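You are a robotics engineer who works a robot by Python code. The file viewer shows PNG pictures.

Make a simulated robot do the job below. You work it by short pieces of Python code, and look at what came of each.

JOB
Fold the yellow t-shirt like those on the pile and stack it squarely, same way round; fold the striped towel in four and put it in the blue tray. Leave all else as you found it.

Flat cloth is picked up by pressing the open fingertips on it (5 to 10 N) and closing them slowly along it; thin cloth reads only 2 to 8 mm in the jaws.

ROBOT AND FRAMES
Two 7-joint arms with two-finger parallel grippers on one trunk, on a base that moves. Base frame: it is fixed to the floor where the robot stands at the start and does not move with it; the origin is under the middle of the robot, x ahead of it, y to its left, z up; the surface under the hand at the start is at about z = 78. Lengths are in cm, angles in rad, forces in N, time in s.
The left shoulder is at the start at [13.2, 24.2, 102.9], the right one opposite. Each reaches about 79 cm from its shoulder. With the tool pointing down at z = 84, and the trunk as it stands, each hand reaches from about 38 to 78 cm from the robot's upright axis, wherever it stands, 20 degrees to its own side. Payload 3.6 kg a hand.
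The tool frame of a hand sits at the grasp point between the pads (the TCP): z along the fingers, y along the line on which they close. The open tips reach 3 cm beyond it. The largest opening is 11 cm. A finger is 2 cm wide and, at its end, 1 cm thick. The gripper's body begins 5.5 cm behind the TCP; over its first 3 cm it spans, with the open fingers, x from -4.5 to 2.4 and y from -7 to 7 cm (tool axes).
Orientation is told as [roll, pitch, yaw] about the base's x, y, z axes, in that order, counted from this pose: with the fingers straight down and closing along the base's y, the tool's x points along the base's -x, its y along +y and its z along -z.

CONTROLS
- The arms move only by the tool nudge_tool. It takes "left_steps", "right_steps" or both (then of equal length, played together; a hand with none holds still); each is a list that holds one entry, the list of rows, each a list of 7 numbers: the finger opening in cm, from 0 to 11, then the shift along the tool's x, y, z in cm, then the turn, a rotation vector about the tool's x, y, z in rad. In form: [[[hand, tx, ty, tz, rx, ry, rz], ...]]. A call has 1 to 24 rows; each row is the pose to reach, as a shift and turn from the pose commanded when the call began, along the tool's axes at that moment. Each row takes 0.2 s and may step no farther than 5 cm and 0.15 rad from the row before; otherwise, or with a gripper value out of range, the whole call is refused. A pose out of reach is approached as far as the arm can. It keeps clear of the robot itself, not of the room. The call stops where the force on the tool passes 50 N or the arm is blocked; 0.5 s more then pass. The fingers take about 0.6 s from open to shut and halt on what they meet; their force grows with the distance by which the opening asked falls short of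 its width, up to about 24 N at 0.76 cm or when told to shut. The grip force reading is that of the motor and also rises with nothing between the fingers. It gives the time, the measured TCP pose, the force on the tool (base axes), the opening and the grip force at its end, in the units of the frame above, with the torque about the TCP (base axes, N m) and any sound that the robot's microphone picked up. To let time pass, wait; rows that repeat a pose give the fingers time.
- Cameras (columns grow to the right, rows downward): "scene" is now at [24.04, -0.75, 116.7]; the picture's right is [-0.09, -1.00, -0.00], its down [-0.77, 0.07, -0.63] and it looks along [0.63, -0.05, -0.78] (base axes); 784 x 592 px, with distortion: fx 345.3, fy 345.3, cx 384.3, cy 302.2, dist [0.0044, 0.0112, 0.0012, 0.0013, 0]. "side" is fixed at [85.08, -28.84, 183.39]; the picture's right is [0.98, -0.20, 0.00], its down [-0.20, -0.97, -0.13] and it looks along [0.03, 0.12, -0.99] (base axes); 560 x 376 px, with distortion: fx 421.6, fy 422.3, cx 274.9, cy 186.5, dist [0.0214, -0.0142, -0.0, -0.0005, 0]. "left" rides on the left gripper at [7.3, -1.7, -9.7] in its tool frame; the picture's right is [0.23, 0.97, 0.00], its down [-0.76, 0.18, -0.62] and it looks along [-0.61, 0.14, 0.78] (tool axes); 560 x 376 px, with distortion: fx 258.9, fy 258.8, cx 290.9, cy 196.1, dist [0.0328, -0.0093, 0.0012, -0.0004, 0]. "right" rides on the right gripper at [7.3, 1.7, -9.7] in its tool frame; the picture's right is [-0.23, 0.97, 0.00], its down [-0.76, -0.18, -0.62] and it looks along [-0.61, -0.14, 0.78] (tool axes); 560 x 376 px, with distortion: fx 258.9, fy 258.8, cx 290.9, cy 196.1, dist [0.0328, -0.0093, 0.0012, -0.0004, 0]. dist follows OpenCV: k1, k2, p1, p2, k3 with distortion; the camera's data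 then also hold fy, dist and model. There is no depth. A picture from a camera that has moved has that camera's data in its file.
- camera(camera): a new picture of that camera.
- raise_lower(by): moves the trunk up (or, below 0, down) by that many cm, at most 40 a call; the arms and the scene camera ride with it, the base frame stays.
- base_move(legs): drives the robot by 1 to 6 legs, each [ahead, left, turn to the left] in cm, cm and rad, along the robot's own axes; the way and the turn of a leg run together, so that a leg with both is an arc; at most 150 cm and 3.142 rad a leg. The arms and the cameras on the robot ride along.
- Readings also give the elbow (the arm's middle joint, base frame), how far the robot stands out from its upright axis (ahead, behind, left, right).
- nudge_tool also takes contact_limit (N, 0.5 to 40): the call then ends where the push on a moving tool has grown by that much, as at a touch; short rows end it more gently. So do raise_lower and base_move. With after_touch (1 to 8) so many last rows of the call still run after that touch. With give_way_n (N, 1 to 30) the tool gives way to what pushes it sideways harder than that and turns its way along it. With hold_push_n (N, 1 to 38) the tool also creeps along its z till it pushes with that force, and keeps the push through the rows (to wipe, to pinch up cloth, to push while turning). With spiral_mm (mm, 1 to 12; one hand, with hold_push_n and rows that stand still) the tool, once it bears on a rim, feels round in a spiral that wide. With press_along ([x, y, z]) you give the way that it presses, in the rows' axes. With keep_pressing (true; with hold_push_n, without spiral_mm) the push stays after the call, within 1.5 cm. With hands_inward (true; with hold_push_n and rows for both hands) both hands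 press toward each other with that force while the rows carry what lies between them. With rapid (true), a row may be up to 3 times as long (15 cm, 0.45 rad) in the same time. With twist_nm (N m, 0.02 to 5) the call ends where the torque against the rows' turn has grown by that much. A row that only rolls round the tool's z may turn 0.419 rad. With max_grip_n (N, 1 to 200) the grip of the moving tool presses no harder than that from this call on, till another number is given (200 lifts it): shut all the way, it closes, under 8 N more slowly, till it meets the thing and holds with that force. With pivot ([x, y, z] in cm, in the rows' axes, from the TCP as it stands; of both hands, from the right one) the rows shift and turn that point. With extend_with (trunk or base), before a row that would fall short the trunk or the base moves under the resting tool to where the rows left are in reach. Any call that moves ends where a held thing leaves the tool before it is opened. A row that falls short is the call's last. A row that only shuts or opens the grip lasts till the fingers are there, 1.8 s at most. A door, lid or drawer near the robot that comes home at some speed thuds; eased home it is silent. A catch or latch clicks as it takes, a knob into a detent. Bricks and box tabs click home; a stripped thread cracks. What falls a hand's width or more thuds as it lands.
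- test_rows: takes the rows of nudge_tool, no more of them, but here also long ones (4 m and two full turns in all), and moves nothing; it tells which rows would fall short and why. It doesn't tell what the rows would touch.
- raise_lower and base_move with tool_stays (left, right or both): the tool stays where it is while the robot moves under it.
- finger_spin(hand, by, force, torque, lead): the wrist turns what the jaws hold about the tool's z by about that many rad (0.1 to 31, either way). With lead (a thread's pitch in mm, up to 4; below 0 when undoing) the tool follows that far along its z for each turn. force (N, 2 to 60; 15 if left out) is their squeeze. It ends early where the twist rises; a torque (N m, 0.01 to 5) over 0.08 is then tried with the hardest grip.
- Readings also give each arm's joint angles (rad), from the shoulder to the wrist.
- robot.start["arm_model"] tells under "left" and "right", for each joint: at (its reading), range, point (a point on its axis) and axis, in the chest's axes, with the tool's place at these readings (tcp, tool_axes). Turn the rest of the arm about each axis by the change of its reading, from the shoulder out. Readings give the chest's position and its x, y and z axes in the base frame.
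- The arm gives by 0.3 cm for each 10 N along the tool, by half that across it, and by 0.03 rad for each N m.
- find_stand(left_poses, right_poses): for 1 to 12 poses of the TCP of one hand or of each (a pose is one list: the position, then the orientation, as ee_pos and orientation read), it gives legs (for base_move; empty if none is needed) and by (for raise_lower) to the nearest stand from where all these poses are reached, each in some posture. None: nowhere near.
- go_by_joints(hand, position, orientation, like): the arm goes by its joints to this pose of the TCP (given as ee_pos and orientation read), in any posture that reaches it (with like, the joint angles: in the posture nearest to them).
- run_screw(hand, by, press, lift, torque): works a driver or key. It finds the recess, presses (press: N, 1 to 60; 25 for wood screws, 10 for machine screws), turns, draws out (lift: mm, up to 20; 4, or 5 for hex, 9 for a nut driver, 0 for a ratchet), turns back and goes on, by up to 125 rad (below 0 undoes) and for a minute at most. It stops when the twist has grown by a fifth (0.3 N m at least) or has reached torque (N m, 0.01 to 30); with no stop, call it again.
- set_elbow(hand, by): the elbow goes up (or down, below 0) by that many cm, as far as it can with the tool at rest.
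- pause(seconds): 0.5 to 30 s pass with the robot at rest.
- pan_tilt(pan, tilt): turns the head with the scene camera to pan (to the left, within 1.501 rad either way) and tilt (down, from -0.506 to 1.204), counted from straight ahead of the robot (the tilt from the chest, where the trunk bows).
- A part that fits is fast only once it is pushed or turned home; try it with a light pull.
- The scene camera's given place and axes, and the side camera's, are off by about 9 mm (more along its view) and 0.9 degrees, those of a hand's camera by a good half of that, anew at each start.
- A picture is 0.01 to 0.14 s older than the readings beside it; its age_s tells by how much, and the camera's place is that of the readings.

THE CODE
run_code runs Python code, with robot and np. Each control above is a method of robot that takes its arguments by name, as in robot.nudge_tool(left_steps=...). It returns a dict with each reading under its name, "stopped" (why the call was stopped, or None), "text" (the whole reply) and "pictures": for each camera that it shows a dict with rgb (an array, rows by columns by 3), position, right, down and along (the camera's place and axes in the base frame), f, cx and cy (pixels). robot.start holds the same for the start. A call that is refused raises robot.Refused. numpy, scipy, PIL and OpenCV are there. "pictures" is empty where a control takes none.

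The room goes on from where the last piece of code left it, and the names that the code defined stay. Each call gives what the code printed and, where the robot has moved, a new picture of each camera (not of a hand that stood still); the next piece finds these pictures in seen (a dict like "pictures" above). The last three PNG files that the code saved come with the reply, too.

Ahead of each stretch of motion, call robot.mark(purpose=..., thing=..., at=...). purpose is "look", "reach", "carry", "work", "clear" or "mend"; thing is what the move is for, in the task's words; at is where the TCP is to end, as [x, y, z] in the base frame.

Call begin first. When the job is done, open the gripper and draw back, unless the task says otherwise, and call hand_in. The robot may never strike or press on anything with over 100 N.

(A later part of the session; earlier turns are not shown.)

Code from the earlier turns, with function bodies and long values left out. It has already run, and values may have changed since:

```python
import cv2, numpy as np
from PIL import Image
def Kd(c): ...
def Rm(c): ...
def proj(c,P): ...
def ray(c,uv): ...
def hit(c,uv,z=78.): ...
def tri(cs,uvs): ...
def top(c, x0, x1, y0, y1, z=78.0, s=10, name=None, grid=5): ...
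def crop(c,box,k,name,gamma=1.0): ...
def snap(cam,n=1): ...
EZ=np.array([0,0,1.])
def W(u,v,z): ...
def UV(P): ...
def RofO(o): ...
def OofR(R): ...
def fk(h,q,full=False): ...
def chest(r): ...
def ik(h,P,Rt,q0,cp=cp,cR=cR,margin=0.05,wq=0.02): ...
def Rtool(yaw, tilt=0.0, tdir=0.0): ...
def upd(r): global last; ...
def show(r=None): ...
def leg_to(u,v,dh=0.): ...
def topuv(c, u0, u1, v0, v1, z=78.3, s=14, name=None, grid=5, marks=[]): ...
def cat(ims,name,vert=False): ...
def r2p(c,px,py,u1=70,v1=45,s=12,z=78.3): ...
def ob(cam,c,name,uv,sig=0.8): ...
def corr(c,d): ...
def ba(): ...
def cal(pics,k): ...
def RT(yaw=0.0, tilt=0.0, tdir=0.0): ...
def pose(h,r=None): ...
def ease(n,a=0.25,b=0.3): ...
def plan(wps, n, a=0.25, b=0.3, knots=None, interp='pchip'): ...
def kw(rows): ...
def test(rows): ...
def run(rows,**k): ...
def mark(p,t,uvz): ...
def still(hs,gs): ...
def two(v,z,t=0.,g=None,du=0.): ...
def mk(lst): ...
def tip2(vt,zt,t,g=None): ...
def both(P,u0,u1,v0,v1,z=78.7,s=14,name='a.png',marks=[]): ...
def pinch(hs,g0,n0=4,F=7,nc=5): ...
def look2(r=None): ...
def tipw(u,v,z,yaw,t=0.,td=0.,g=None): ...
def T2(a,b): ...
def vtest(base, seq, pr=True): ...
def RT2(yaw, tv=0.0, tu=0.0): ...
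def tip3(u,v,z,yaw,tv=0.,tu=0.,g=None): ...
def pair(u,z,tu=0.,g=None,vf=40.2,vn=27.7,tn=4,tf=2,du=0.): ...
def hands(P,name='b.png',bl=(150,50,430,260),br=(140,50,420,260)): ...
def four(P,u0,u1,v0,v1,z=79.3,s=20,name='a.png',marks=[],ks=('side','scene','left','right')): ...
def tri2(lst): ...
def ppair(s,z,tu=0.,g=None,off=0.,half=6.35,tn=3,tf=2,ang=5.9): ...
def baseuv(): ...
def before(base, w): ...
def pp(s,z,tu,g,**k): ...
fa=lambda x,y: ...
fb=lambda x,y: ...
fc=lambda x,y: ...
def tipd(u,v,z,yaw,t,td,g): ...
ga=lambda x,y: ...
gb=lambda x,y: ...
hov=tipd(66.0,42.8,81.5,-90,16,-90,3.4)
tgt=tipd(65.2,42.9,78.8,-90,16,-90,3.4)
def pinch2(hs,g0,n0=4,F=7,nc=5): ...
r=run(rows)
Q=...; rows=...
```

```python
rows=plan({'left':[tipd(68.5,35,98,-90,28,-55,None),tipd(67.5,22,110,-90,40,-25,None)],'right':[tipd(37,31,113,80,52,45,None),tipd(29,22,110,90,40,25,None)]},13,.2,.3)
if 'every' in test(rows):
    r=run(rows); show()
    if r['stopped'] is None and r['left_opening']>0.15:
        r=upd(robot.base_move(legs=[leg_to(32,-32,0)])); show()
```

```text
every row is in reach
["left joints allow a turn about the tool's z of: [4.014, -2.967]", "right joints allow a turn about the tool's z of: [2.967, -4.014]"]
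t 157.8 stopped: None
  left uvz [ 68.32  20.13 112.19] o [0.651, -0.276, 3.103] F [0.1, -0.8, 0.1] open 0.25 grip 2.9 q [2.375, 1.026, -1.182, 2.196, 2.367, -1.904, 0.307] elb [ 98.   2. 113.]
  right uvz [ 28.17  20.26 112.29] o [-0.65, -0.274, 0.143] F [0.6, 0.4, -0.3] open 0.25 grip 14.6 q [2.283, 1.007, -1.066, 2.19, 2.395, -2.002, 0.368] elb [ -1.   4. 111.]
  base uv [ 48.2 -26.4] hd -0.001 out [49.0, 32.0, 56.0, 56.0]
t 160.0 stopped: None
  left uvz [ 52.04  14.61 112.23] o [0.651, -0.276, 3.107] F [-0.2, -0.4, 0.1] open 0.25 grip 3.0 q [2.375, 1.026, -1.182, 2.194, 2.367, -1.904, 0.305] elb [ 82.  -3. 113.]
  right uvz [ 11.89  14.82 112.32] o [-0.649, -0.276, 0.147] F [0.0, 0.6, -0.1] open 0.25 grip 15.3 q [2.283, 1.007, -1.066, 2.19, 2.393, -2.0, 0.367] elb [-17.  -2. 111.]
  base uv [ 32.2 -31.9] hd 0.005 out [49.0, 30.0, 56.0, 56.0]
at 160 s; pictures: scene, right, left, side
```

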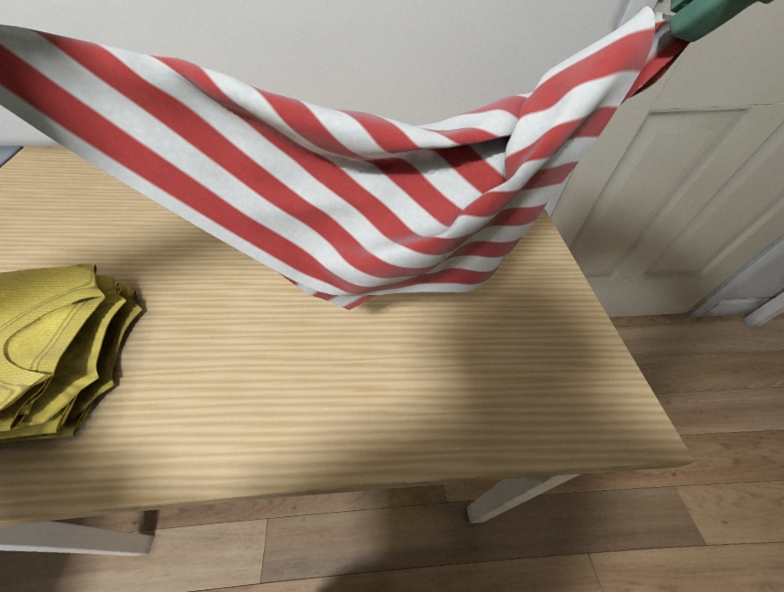

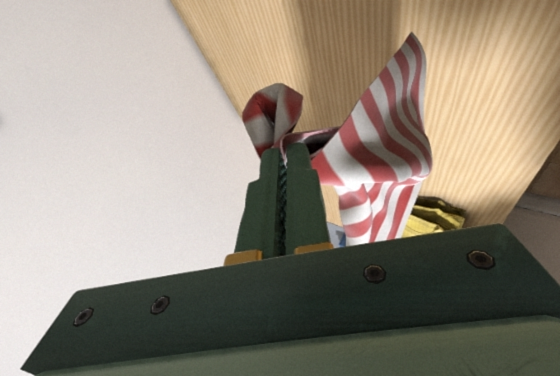

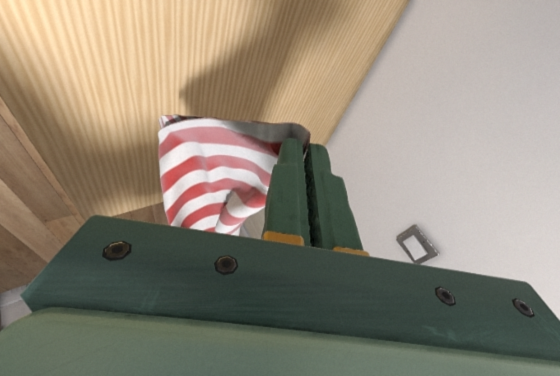

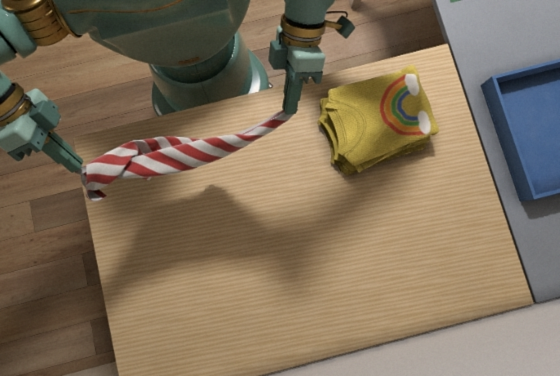

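```python
P27=look2(); C={k:cal(P27,k) for k in P27}
crop(P27['scene'],(250,0,700,330),3,'a.png',0.9); crop(P27['side'],(70,100,300,260),6,'b.png',0.9)
print('D',tri2([(C['scene'],(475,291)),(C['right'],(413,33))]))
for z in(80,83,86,89): print(z,UV(hit(C['scene'],[(351,308)],z)).round(1),proj(C['side'],hit(C['scene'],[(351,308)],z)).round(),proj(C['left'],hit(C['scene'],[(351,308)],z)).round())
```

```text
D (array([19.1 , 17.36, 85.45]), array([0.35, 0.35]))
80 [[33.6 19.6 80. ]] [[222. 179.]] [[177.  87.]]
83 [[33.5 17.3 83. ]] [[217. 169.]] [[169. 102.]]
86 [[33.3 15.  86. ]] [[213. 157.]] [[159. 119.]]
89 [[33.1 12.7 89. ]] [[208. 145.]] [[148. 138.]]
at 161 s; pictures: a.png, b.png
```

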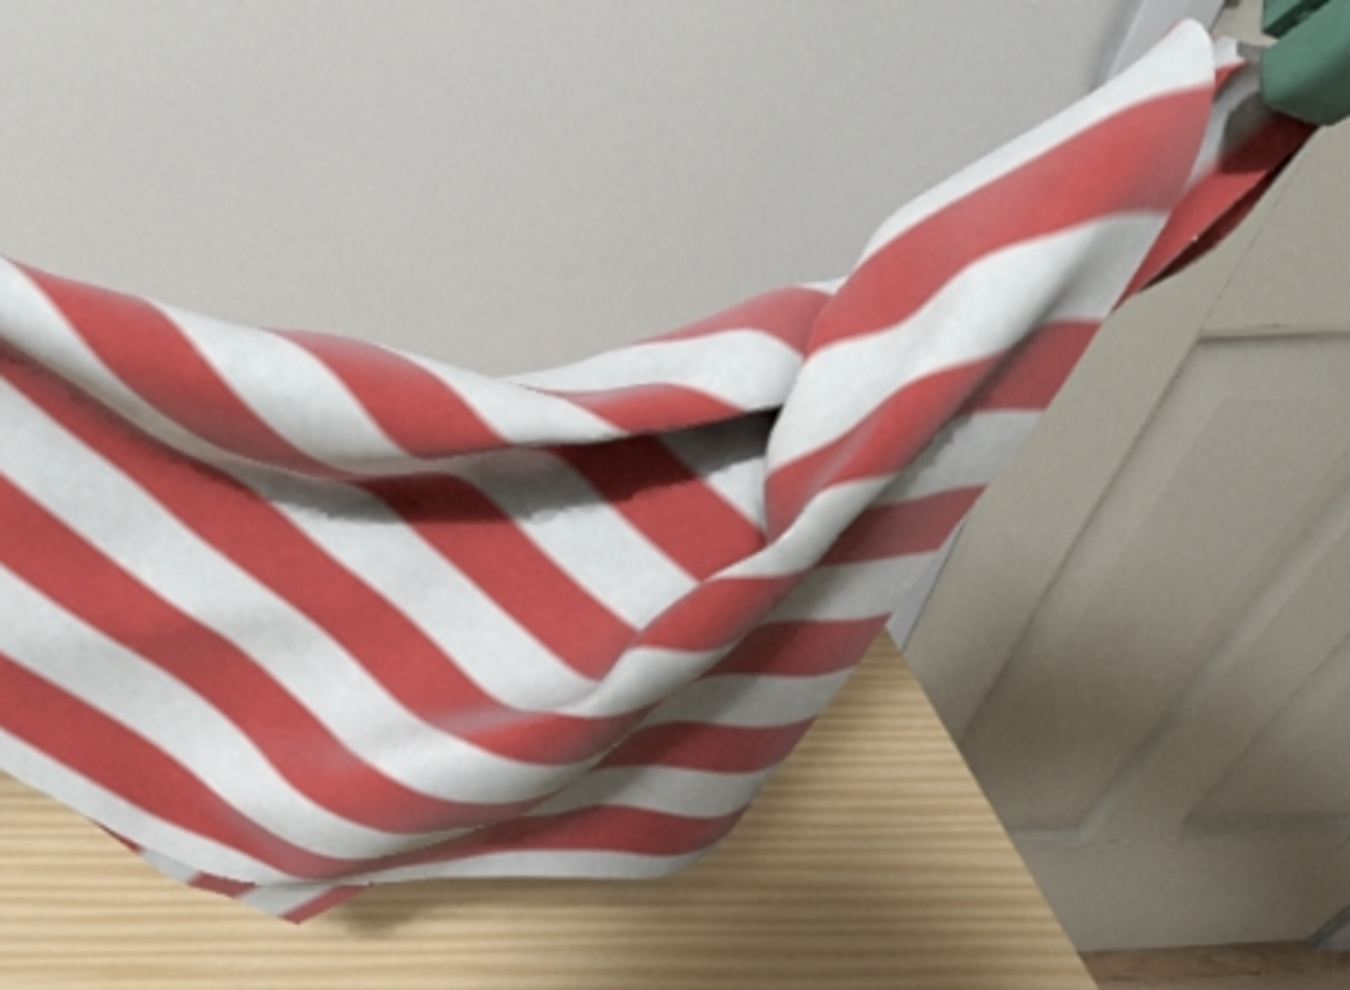

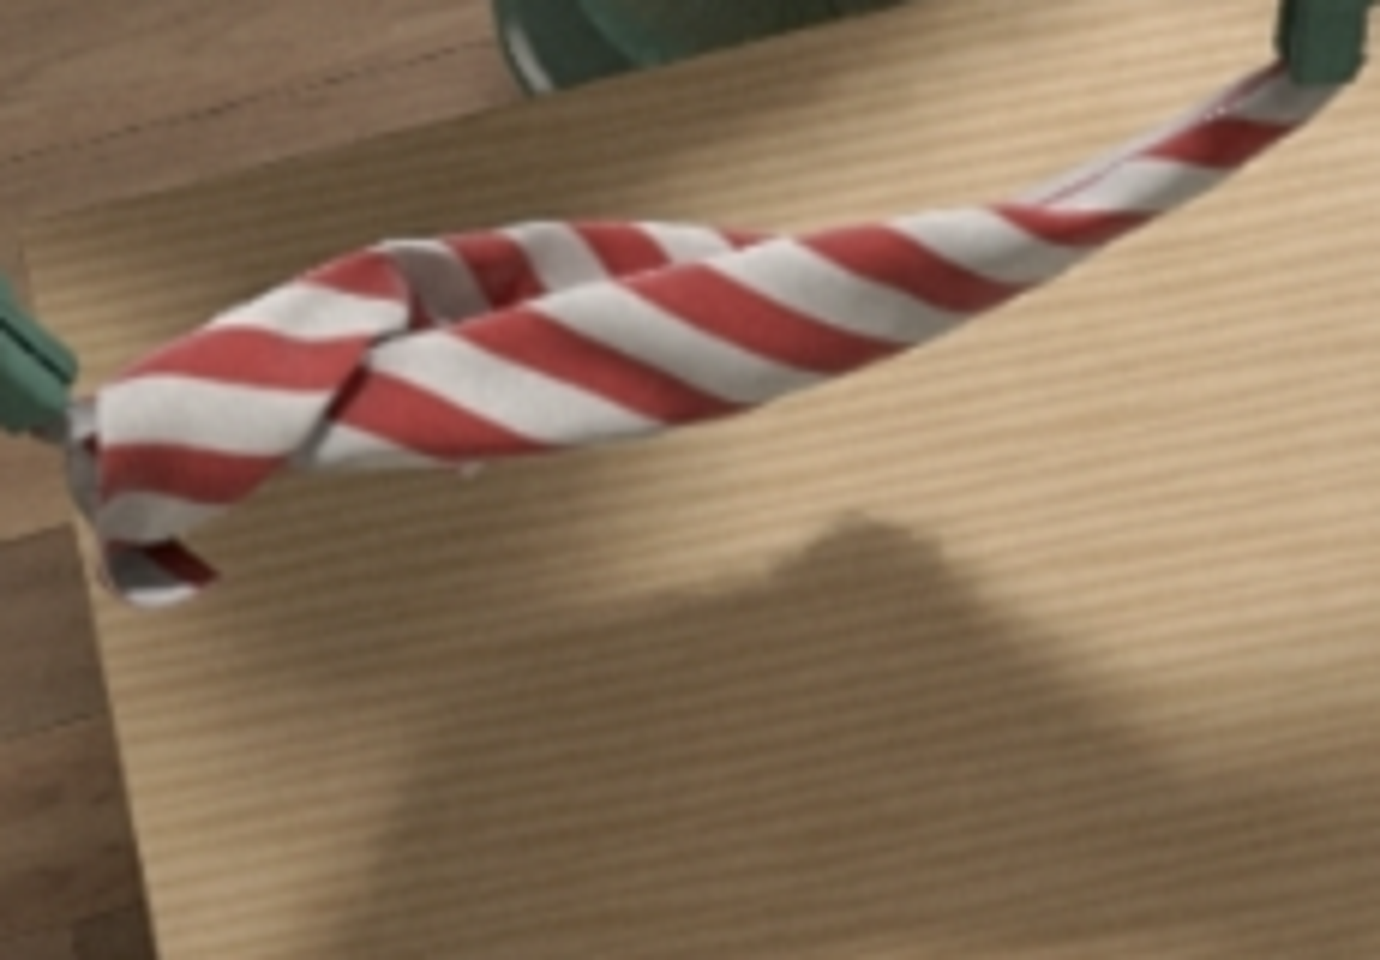

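```python
def sym(v,z,t,td=25,uL=51.3,uR=12.7,g=None): return tipd(uL,v,z,-90,t,-td,g),tipd(uR,v,z,90,t,td,g)
wp=[sym(15,104.8,33),sym(18,102.2,30),sym(27,96.5,24),sym(36,88,18),sym(41,81.3,14)]
rows=plan(mk(wp),17,.2,.3)
if 'every' in test(rows):
    mark('work','striped towel',wp[-1][1][0]); r=run(rows); show()
    P28=look2(); both(P28,0,60,5,52,z=78.5)
```

```text
every row is in reach
["left joints allow a turn about the tool's z of: [2.443, -3.84]", "right joints allow a turn about the tool's z of: [3.491, -2.443]"]
t 165.6 stopped: None
  left uvz [51.7  40.37 84.2 ] o [0.223, -0.1, -3.102] F [0.1, 0.0, 0.1] open 0.25 grip 2.7 q [1.77, 0.429, -1.33, 1.033, 1.873, -1.726, -0.469] elb [ 67.  10. 100.]
  right uvz [12.33 40.44 84.21] o [-0.225, -0.106, 0.068] F [0.2, 0.7, -0.1] open 0.28 grip 15.7 q [1.714, 0.438, -1.211, 1.056, 1.817, -1.794, -0.443] elb [-3. 11. 99.]
  base uv [ 32.3 -31.8] hd 0.005 out [77.0, 30.0, 42.0, 42.0]
at 166 s; pictures: scene, right, left, side, a.png
```

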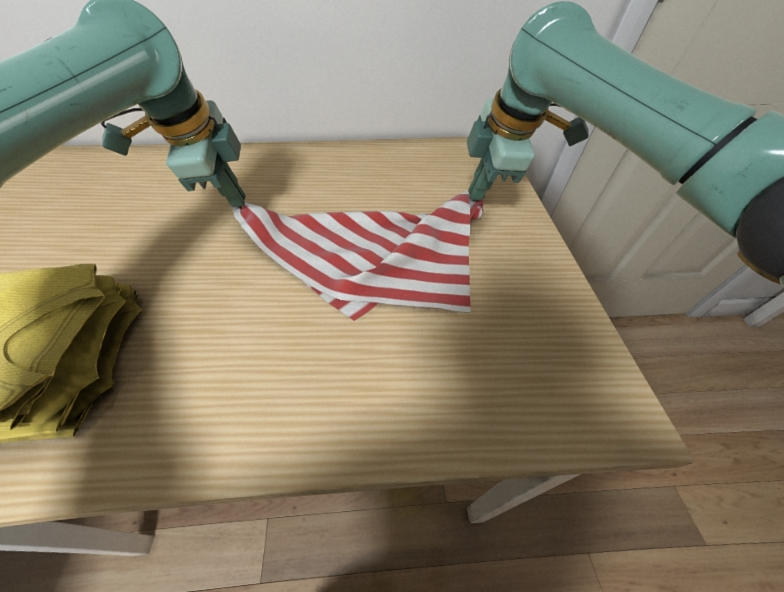

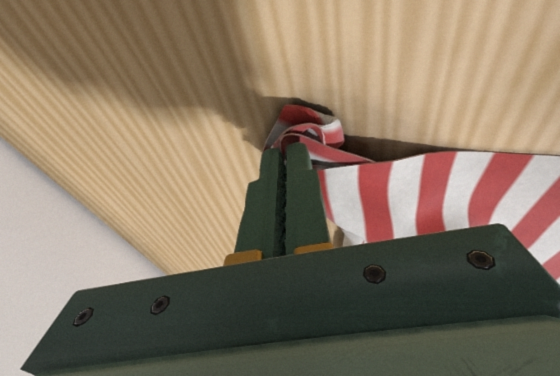

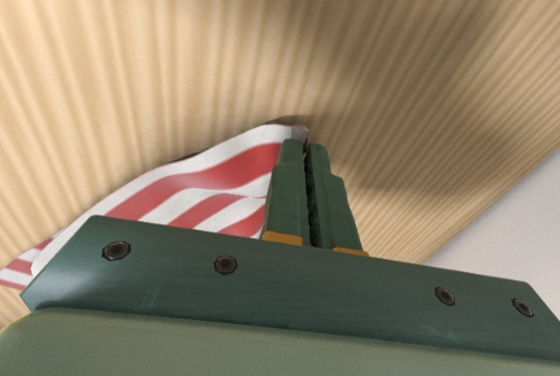

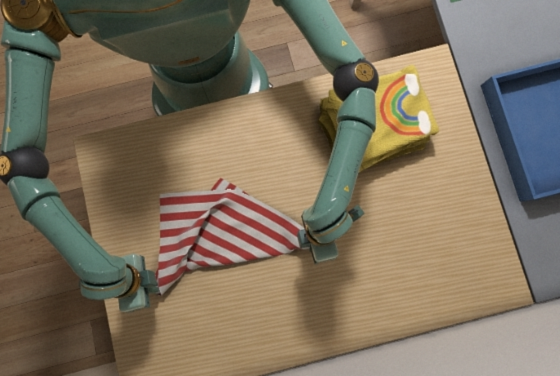

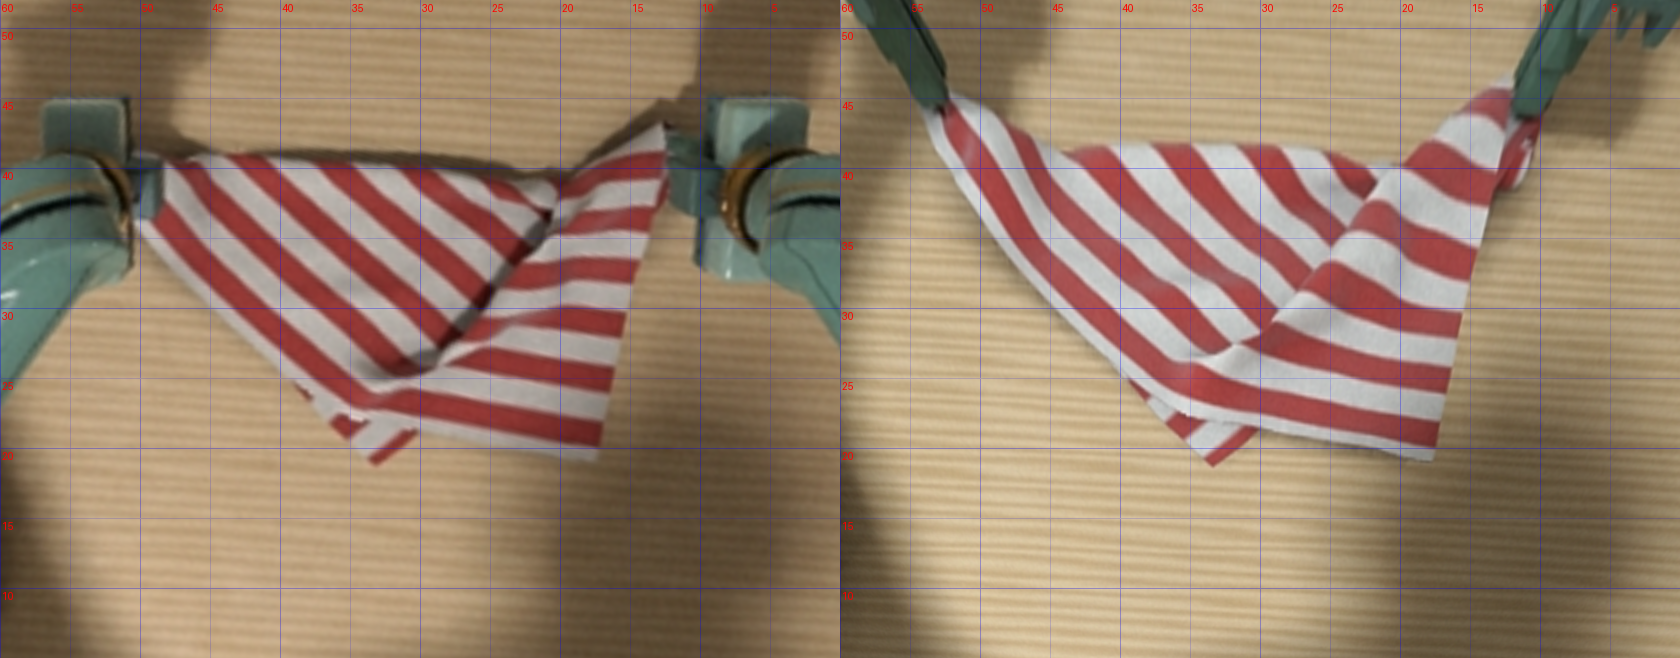

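```python
mark('clear','striped towel',(10.5,38,88))
r=run({'right':[[2.0,0,0,-0.1,0,0,0],[3.6,0,0,-0.5,0,0,0]]})
tgt=tipd(19.1,22.3,79.2,79,0,0,3.6)
rows=plan({'right':[tipd(11.5,39.5,85.5,90,12,25,3.6),tipd(15,29,86,84,5,25,3.6),tipd(18.8,22.6,81.8,79,0,0,3.6),tgt]},12,.2,.3)
if 'every' in test(rows):
    mark('reach','striped towel',tgt[0]); r=run(rows); show()
    Q=look2(); cat([topuv(cal(Q,'right'),10,26,14,32,z=78.4,s=36,grid=1,marks=[(19.45,20.55),(18.75,24.05)]),topuv(cal(Q,'side'),2,38,14,50,z=78.6,s=18)],'a.png')
```

```text
["right joints allow a turn about the tool's z of: [3.491, -2.618]"]
every row is in reach
["right joints allow a turn about the tool's z of: [3.142, -3.84]"]
t 169.2 stopped: None
  left uvz [51.71 40.37 84.22] o [0.223, -0.1, -3.102] F [-0.1, -0.1, 0.2] open 0.25 grip 2.7 q [1.772, 0.429, -1.33, 1.033, 1.873, -1.726, -0.469] elb [ 67.  10. 100.]
  right uvz [19.11 22.29 82.2 ] o [0.004, -0.004, -0.138] F [0.0, -0.1, 0.0] open 3.56 grip 0.1 q [1.782, 0.581, -1.487, 1.777, 2.136, -1.969, 0.464] elb [ -7.   9. 100.]
  base uv [ 32.3 -31.8] hd 0.005 out [77.0, 30.0, 42.0, 45.0]
at 169 s; pictures: scene, right, side, a.png
```

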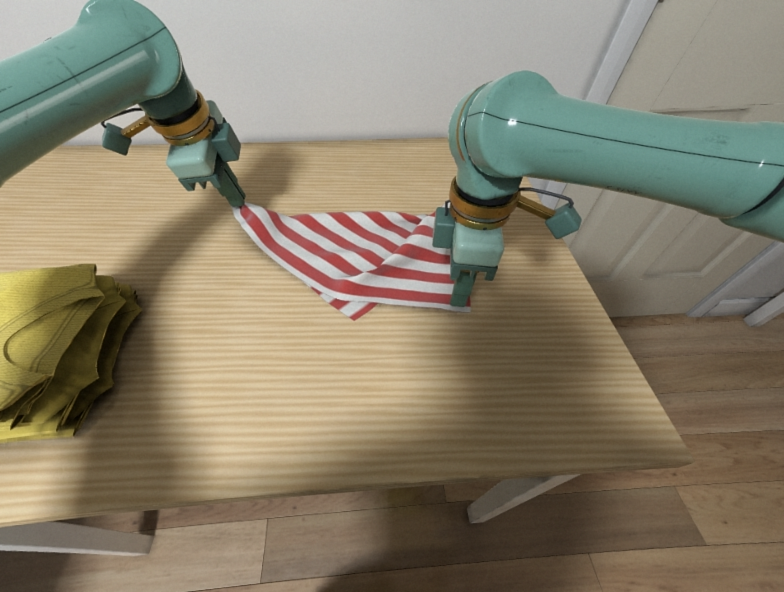

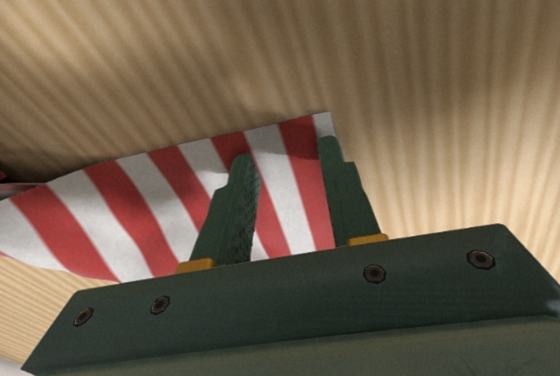

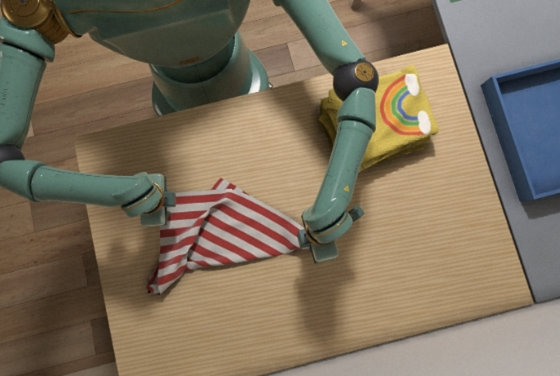

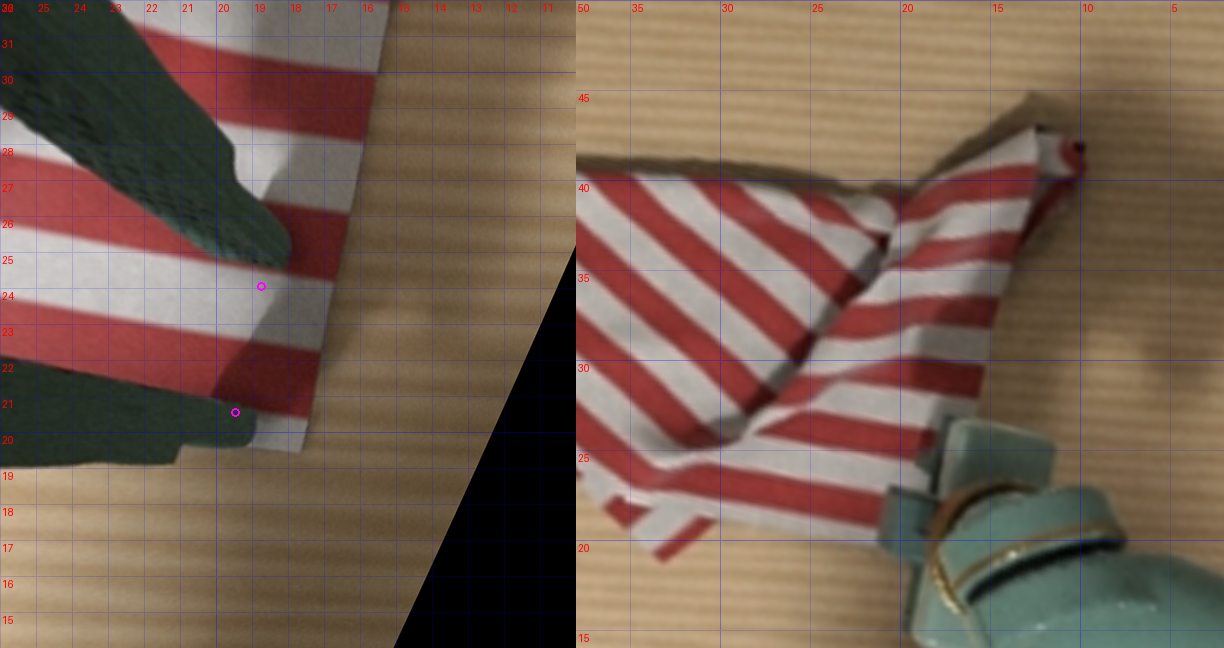

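```python
r=pinch2(['right'],3.6,n0=5); show()
if 0.1<r['right_opening']<1.3:
    def sym(v,z,t,td=0,half=18.8,uc=32.,g=None): return tipd(uc+half,v,z,-90,t,-td,g),tipd(uc-half,v,z,90,t,td,g)
    e=sym(14,108,33,15)
    rows=plan({'left':[tipd(51,37,86,-90,16,-22,None),tipd(51,25,98,-90,25,-18,None),e[0]],'right':[tipd(17.5,21.8,84.5,82,6,10,None),tipd(14.5,18,97.5,87,22,13,None),e[1]]},14,.25,.3)
    if 'every' in test(rows):
        mark('work','striped towel',e[1][0]); r=run(rows); show()
```

```text
["right joints allow a turn about the tool's z of: [3.142, -3.84]"]
t 172.6 stopped: None
  left uvz [51.7  40.33 84.25] o [0.223, -0.1, -3.102] F [-0.2, -0.1, 0.3] open 0.25 grip 1.8 q [1.77, 0.429, -1.33, 1.033, 1.873, -1.726, -0.469] elb [ 67.  10. 100.]
  right uvz [19.17 22.36 81.36] o [0.002, 0.0, -0.134] F [-1.1, -0.1, 8.4] open 0.23 grip 22.0 q [1.765, 0.576, -1.491, 1.768, 2.112, -1.958, 0.452] elb [ -7.   9. 100.]
  base uv [ 32.3 -31.8] hd 0.005 out [77.0, 30.0, 42.0, 45.0]
every row is in reach
["left joints allow a turn about the tool's z of: [4.014, -2.793]", "right joints allow a turn about the tool's z of: [2.793, -4.014]"]
t 176.0 stopped: None
  left uvz [ 51.2   12.46 110.44] o [0.56, -0.143, -3.122] F [0.0, -0.3, -0.2] open 0.18 grip 23.7 q [2.496, 0.951, -1.304, 2.229, 2.498, -2.032, 0.461] elb [ 80.  -3. 115.]
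  right uvz [ 12.77  12.41 110.22] o [-0.557, -0.143, 0.087] F [0.3, 0.6, -0.3] open 0.21 grip 21.8 q [2.431, 0.953, -1.225, 2.243, 2.525, -2.105, 0.524] elb [-16.  -1. 114.]
  base uv [ 32.3 -31.8] hd 0.005 out [47.0, 30.0, 55.0, 55.0]
at 176 s; pictures: scene, right, left, side
```

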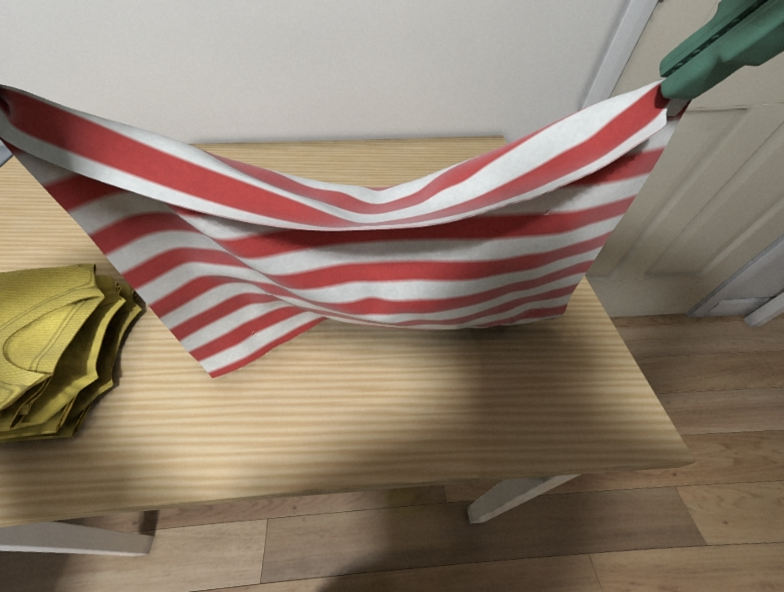

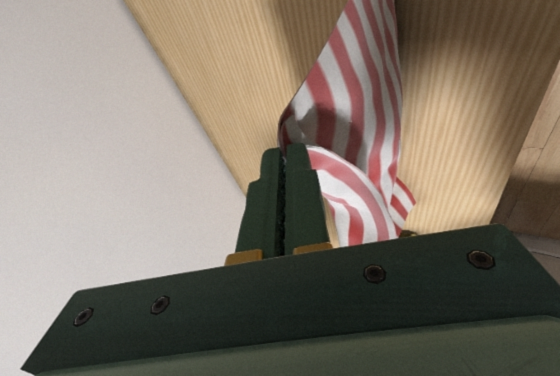

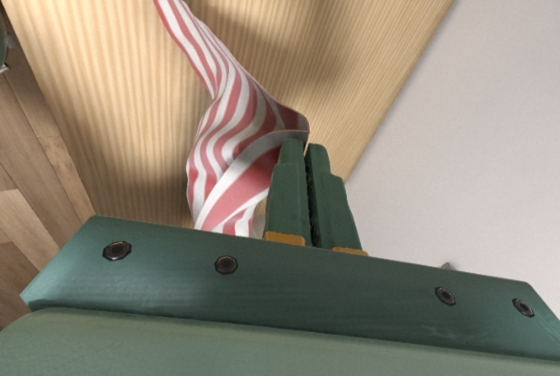

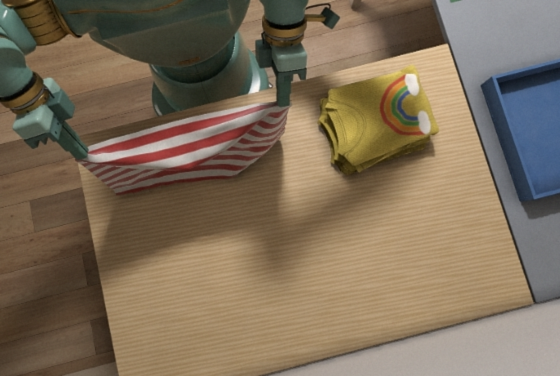

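```python
P29=look2(); C={k:cal(P29,k) for k in P29}
crop(P29['side'],(70,85,310,215),6,'a.png',0.9)
# white edge in the scene picture, matched against the upper outline in the side picture
sc_pts=[(40,152),(100,180),(180,208),(260,224),(340,231),(420,227),(500,205),(580,172),(640,138)]
side_curve=np.array([(88,153),(110,144),(130,136),(150,128.5),(170,122.5),(190,117),(210,113),(230,109.5),(250,106),(272,103)],float)
from scipy.interpolate import interp1d
fs=interp1d(side_curve[:,0],side_curve[:,1],fill_value='extrapolate')
E=[]
for p in sc_pts:
    zs=np.arange(92,112,.05); Pz=np.array([hit(C['scene'],[p],z)[0] for z in zs]); q=proj(C['side'],Pz)
    i=np.argmin(np.abs(q[:,1]-fs(q[:,0]))); E.append(UV(Pz[i])[0])
E=np.array([[50.8,13.3,107.5]]+E+[[13.2,13.3,107.3]]); print(E.round(1)); print('len',np.linalg.norm(np.diff(E,axis=0),axis=1).sum())
print('B',tri2([(C['scene'],(213,377)),(C['right'],(416,201))]))
print('A',tri2([(C['scene'],(566,315)),(C['side'],(118,194))]))
```

```text
[[ 50.8  13.3 107.5]
 [ 49.3  12.2 105.5]
 [ 46.7  11.4 104.2]
 [ 42.6  10.5 102.7]
 [ 38.    9.9 101.8]
 [ 33.1   9.5 101.3]
 [ 27.9   9.6 101.3]
 [ 22.7  10.3 102.2]
 [ 17.5  11.6 103.6]
 [ 13.8  12.8 105.1]
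 [ 13.2  13.3 107.3]]
len 42.399803783594976
B (array([50.32, 12.  , 77.58]), array([0.09, 0.09]))
A (array([ 7.14, 16.56, 80.25]), array([0.82, 0.82]))
at 177 s; pictures: a.png
```

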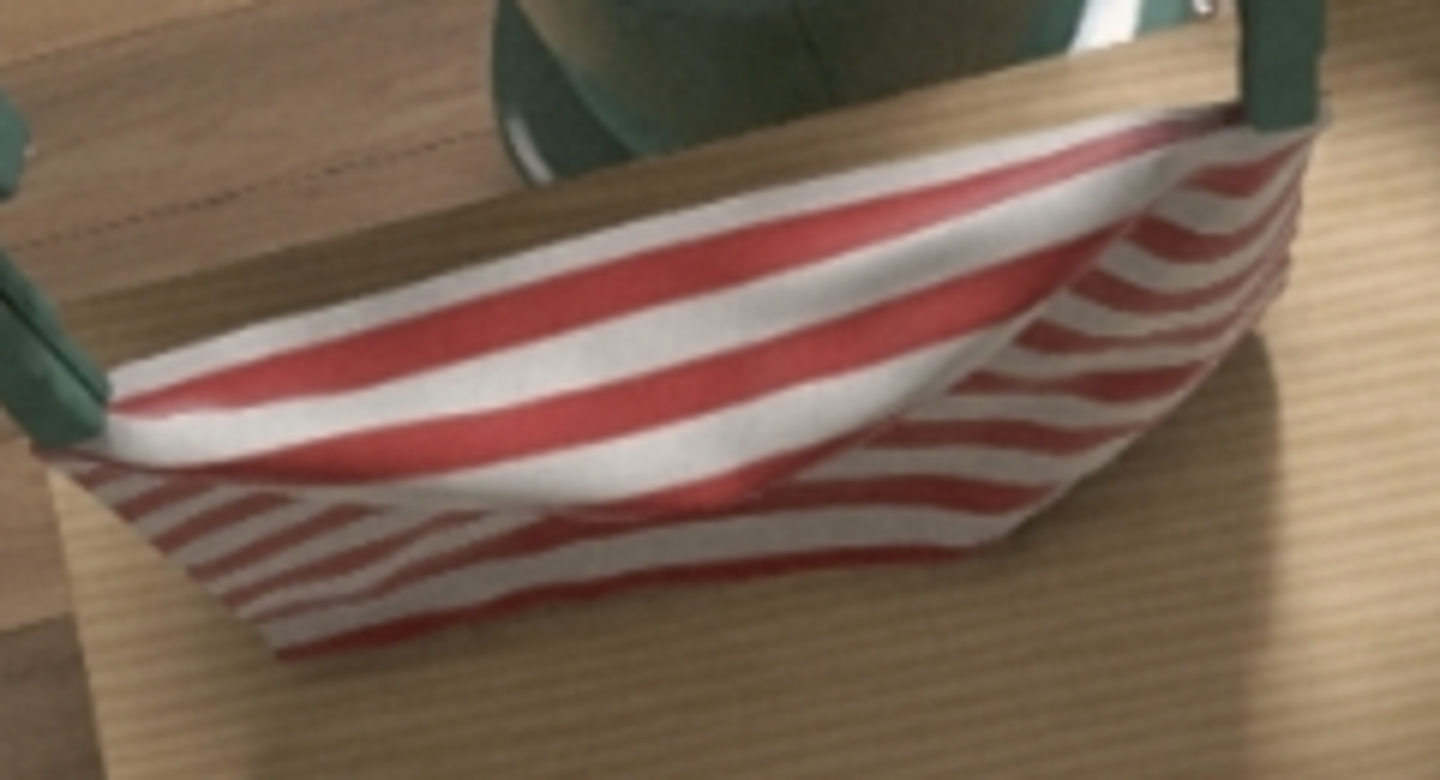

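```python
rows=plan(mk([sym(14,110,33,15,half=20.4)]),6,.3,.5)
if 'every' in test(rows):
    r=run(rows); show()
    P30=look2(); C={k:cal(P30,k) for k in P30}; crop(P30['side'],(60,85,320,215),6,'a.png',0.9)
```

```text
every row is in reach
["left joints allow a turn about the tool's z of: [3.84, -2.793]", "right joints allow a turn about the tool's z of: [2.793, -3.84]"]
t 178.8 stopped: None
  left uvz [ 52.8   12.35 112.52] o [0.557, -0.143, -3.131] F [-0.2, -0.2, -0.3] open 0.18 grip 23.9 q [2.534, 0.979, -1.295, 2.169, 2.571, -2.082, 0.408] elb [ 81.  -4. 115.]
  right uvz [ 11.18  12.37 112.51] o [-0.566, -0.143, 0.098] F [0.6, 0.4, -0.2] open 0.21 grip 22.1 q [2.473, 0.983, -1.213, 2.182, 2.594, -2.154, 0.469] elb [-16.  -3. 115.]
  base uv [ 32.3 -31.8] hd 0.005 out [47.0, 30.0, 55.0, 56.0]
at 180 s; pictures: scene, right, left, side, a.png
```

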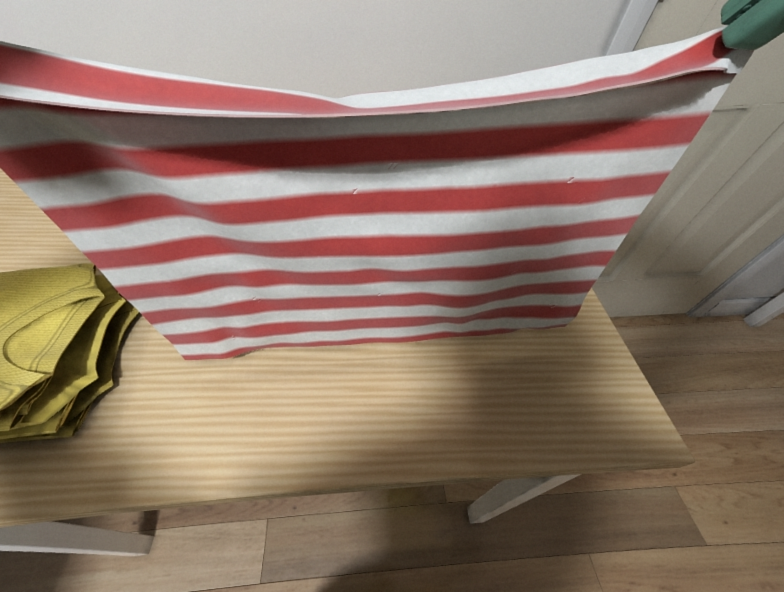

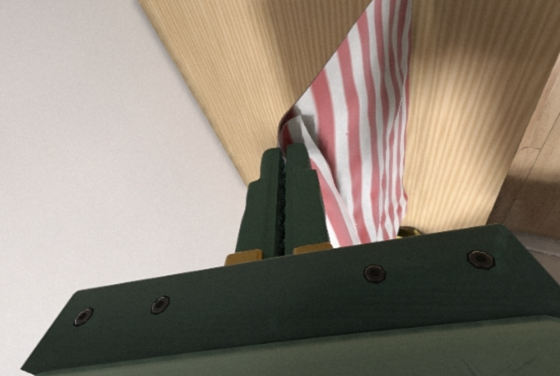

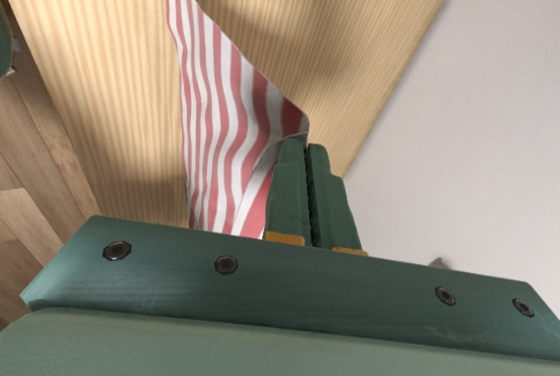

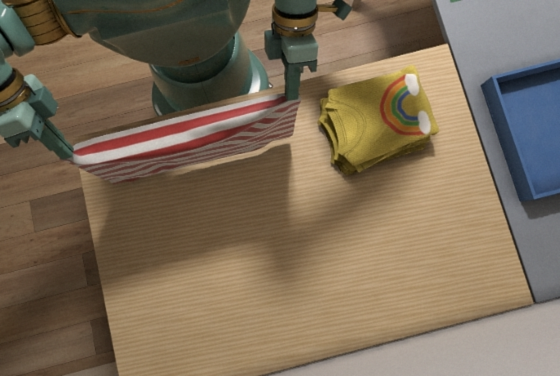

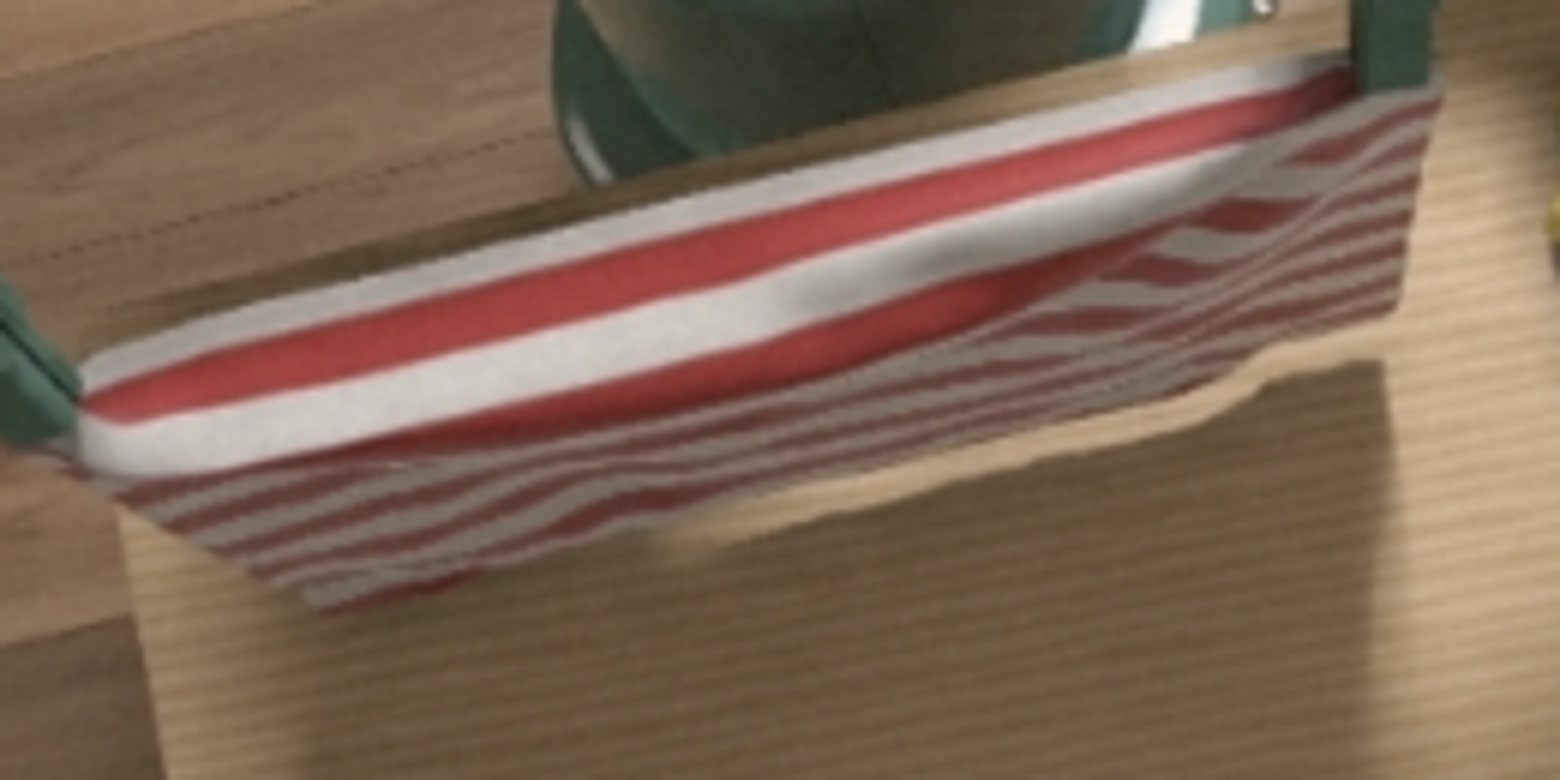

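```python
show()
P31=look2()
```

```text
t 178.8 stopped: None
  left uvz [ 52.8   12.35 112.52] o [0.557, -0.143, -3.131] F [-0.2, -0.2, -0.3] open 0.18 grip 23.9 q [2.534, 0.979, -1.295, 2.169, 2.571, -2.082, 0.408] elb [ 81.  -4. 115.]
  right uvz [ 11.18  12.37 112.51] o [-0.566, -0.143, 0.098] F [0.6, 0.4, -0.2] open 0.21 grip 22.1 q [2.473, 0.983, -1.213, 2.182, 2.594, -2.154, 0.469] elb [-16.  -3. 115.]
  base uv [ 32.3 -31.8] hd 0.005 out [47.0, 30.0, 55.0, 56.0]
at 180 s; pictures: none, as the robot has not moved
```

```python
Image.fromarray(P31['scene']['rgb']).resize((1568,1184),Image.BICUBIC).save('a.png')
Image.fromarray(P31['side']['rgb']).resize((1680,1128),Image.BICUBIC).save('b.png')
cat([Image.fromarray(P31['left']['rgb']),Image.fromarray(P31['right']['rgb'])],'c.png')
print(tri2([(cal(P31,'scene'),(185,359)),(cal(P31,'side'),(293,136))]))
print(tri2([(cal(P31,'scene'),(574,322)),(cal(P31,'side'),(113,187))]))
```

```text
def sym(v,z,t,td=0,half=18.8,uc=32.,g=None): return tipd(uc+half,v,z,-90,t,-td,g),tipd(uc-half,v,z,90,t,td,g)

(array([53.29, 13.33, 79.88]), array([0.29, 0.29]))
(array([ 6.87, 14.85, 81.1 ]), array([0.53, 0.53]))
at 180 s; pictures: a.png, b.png, c.png
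```

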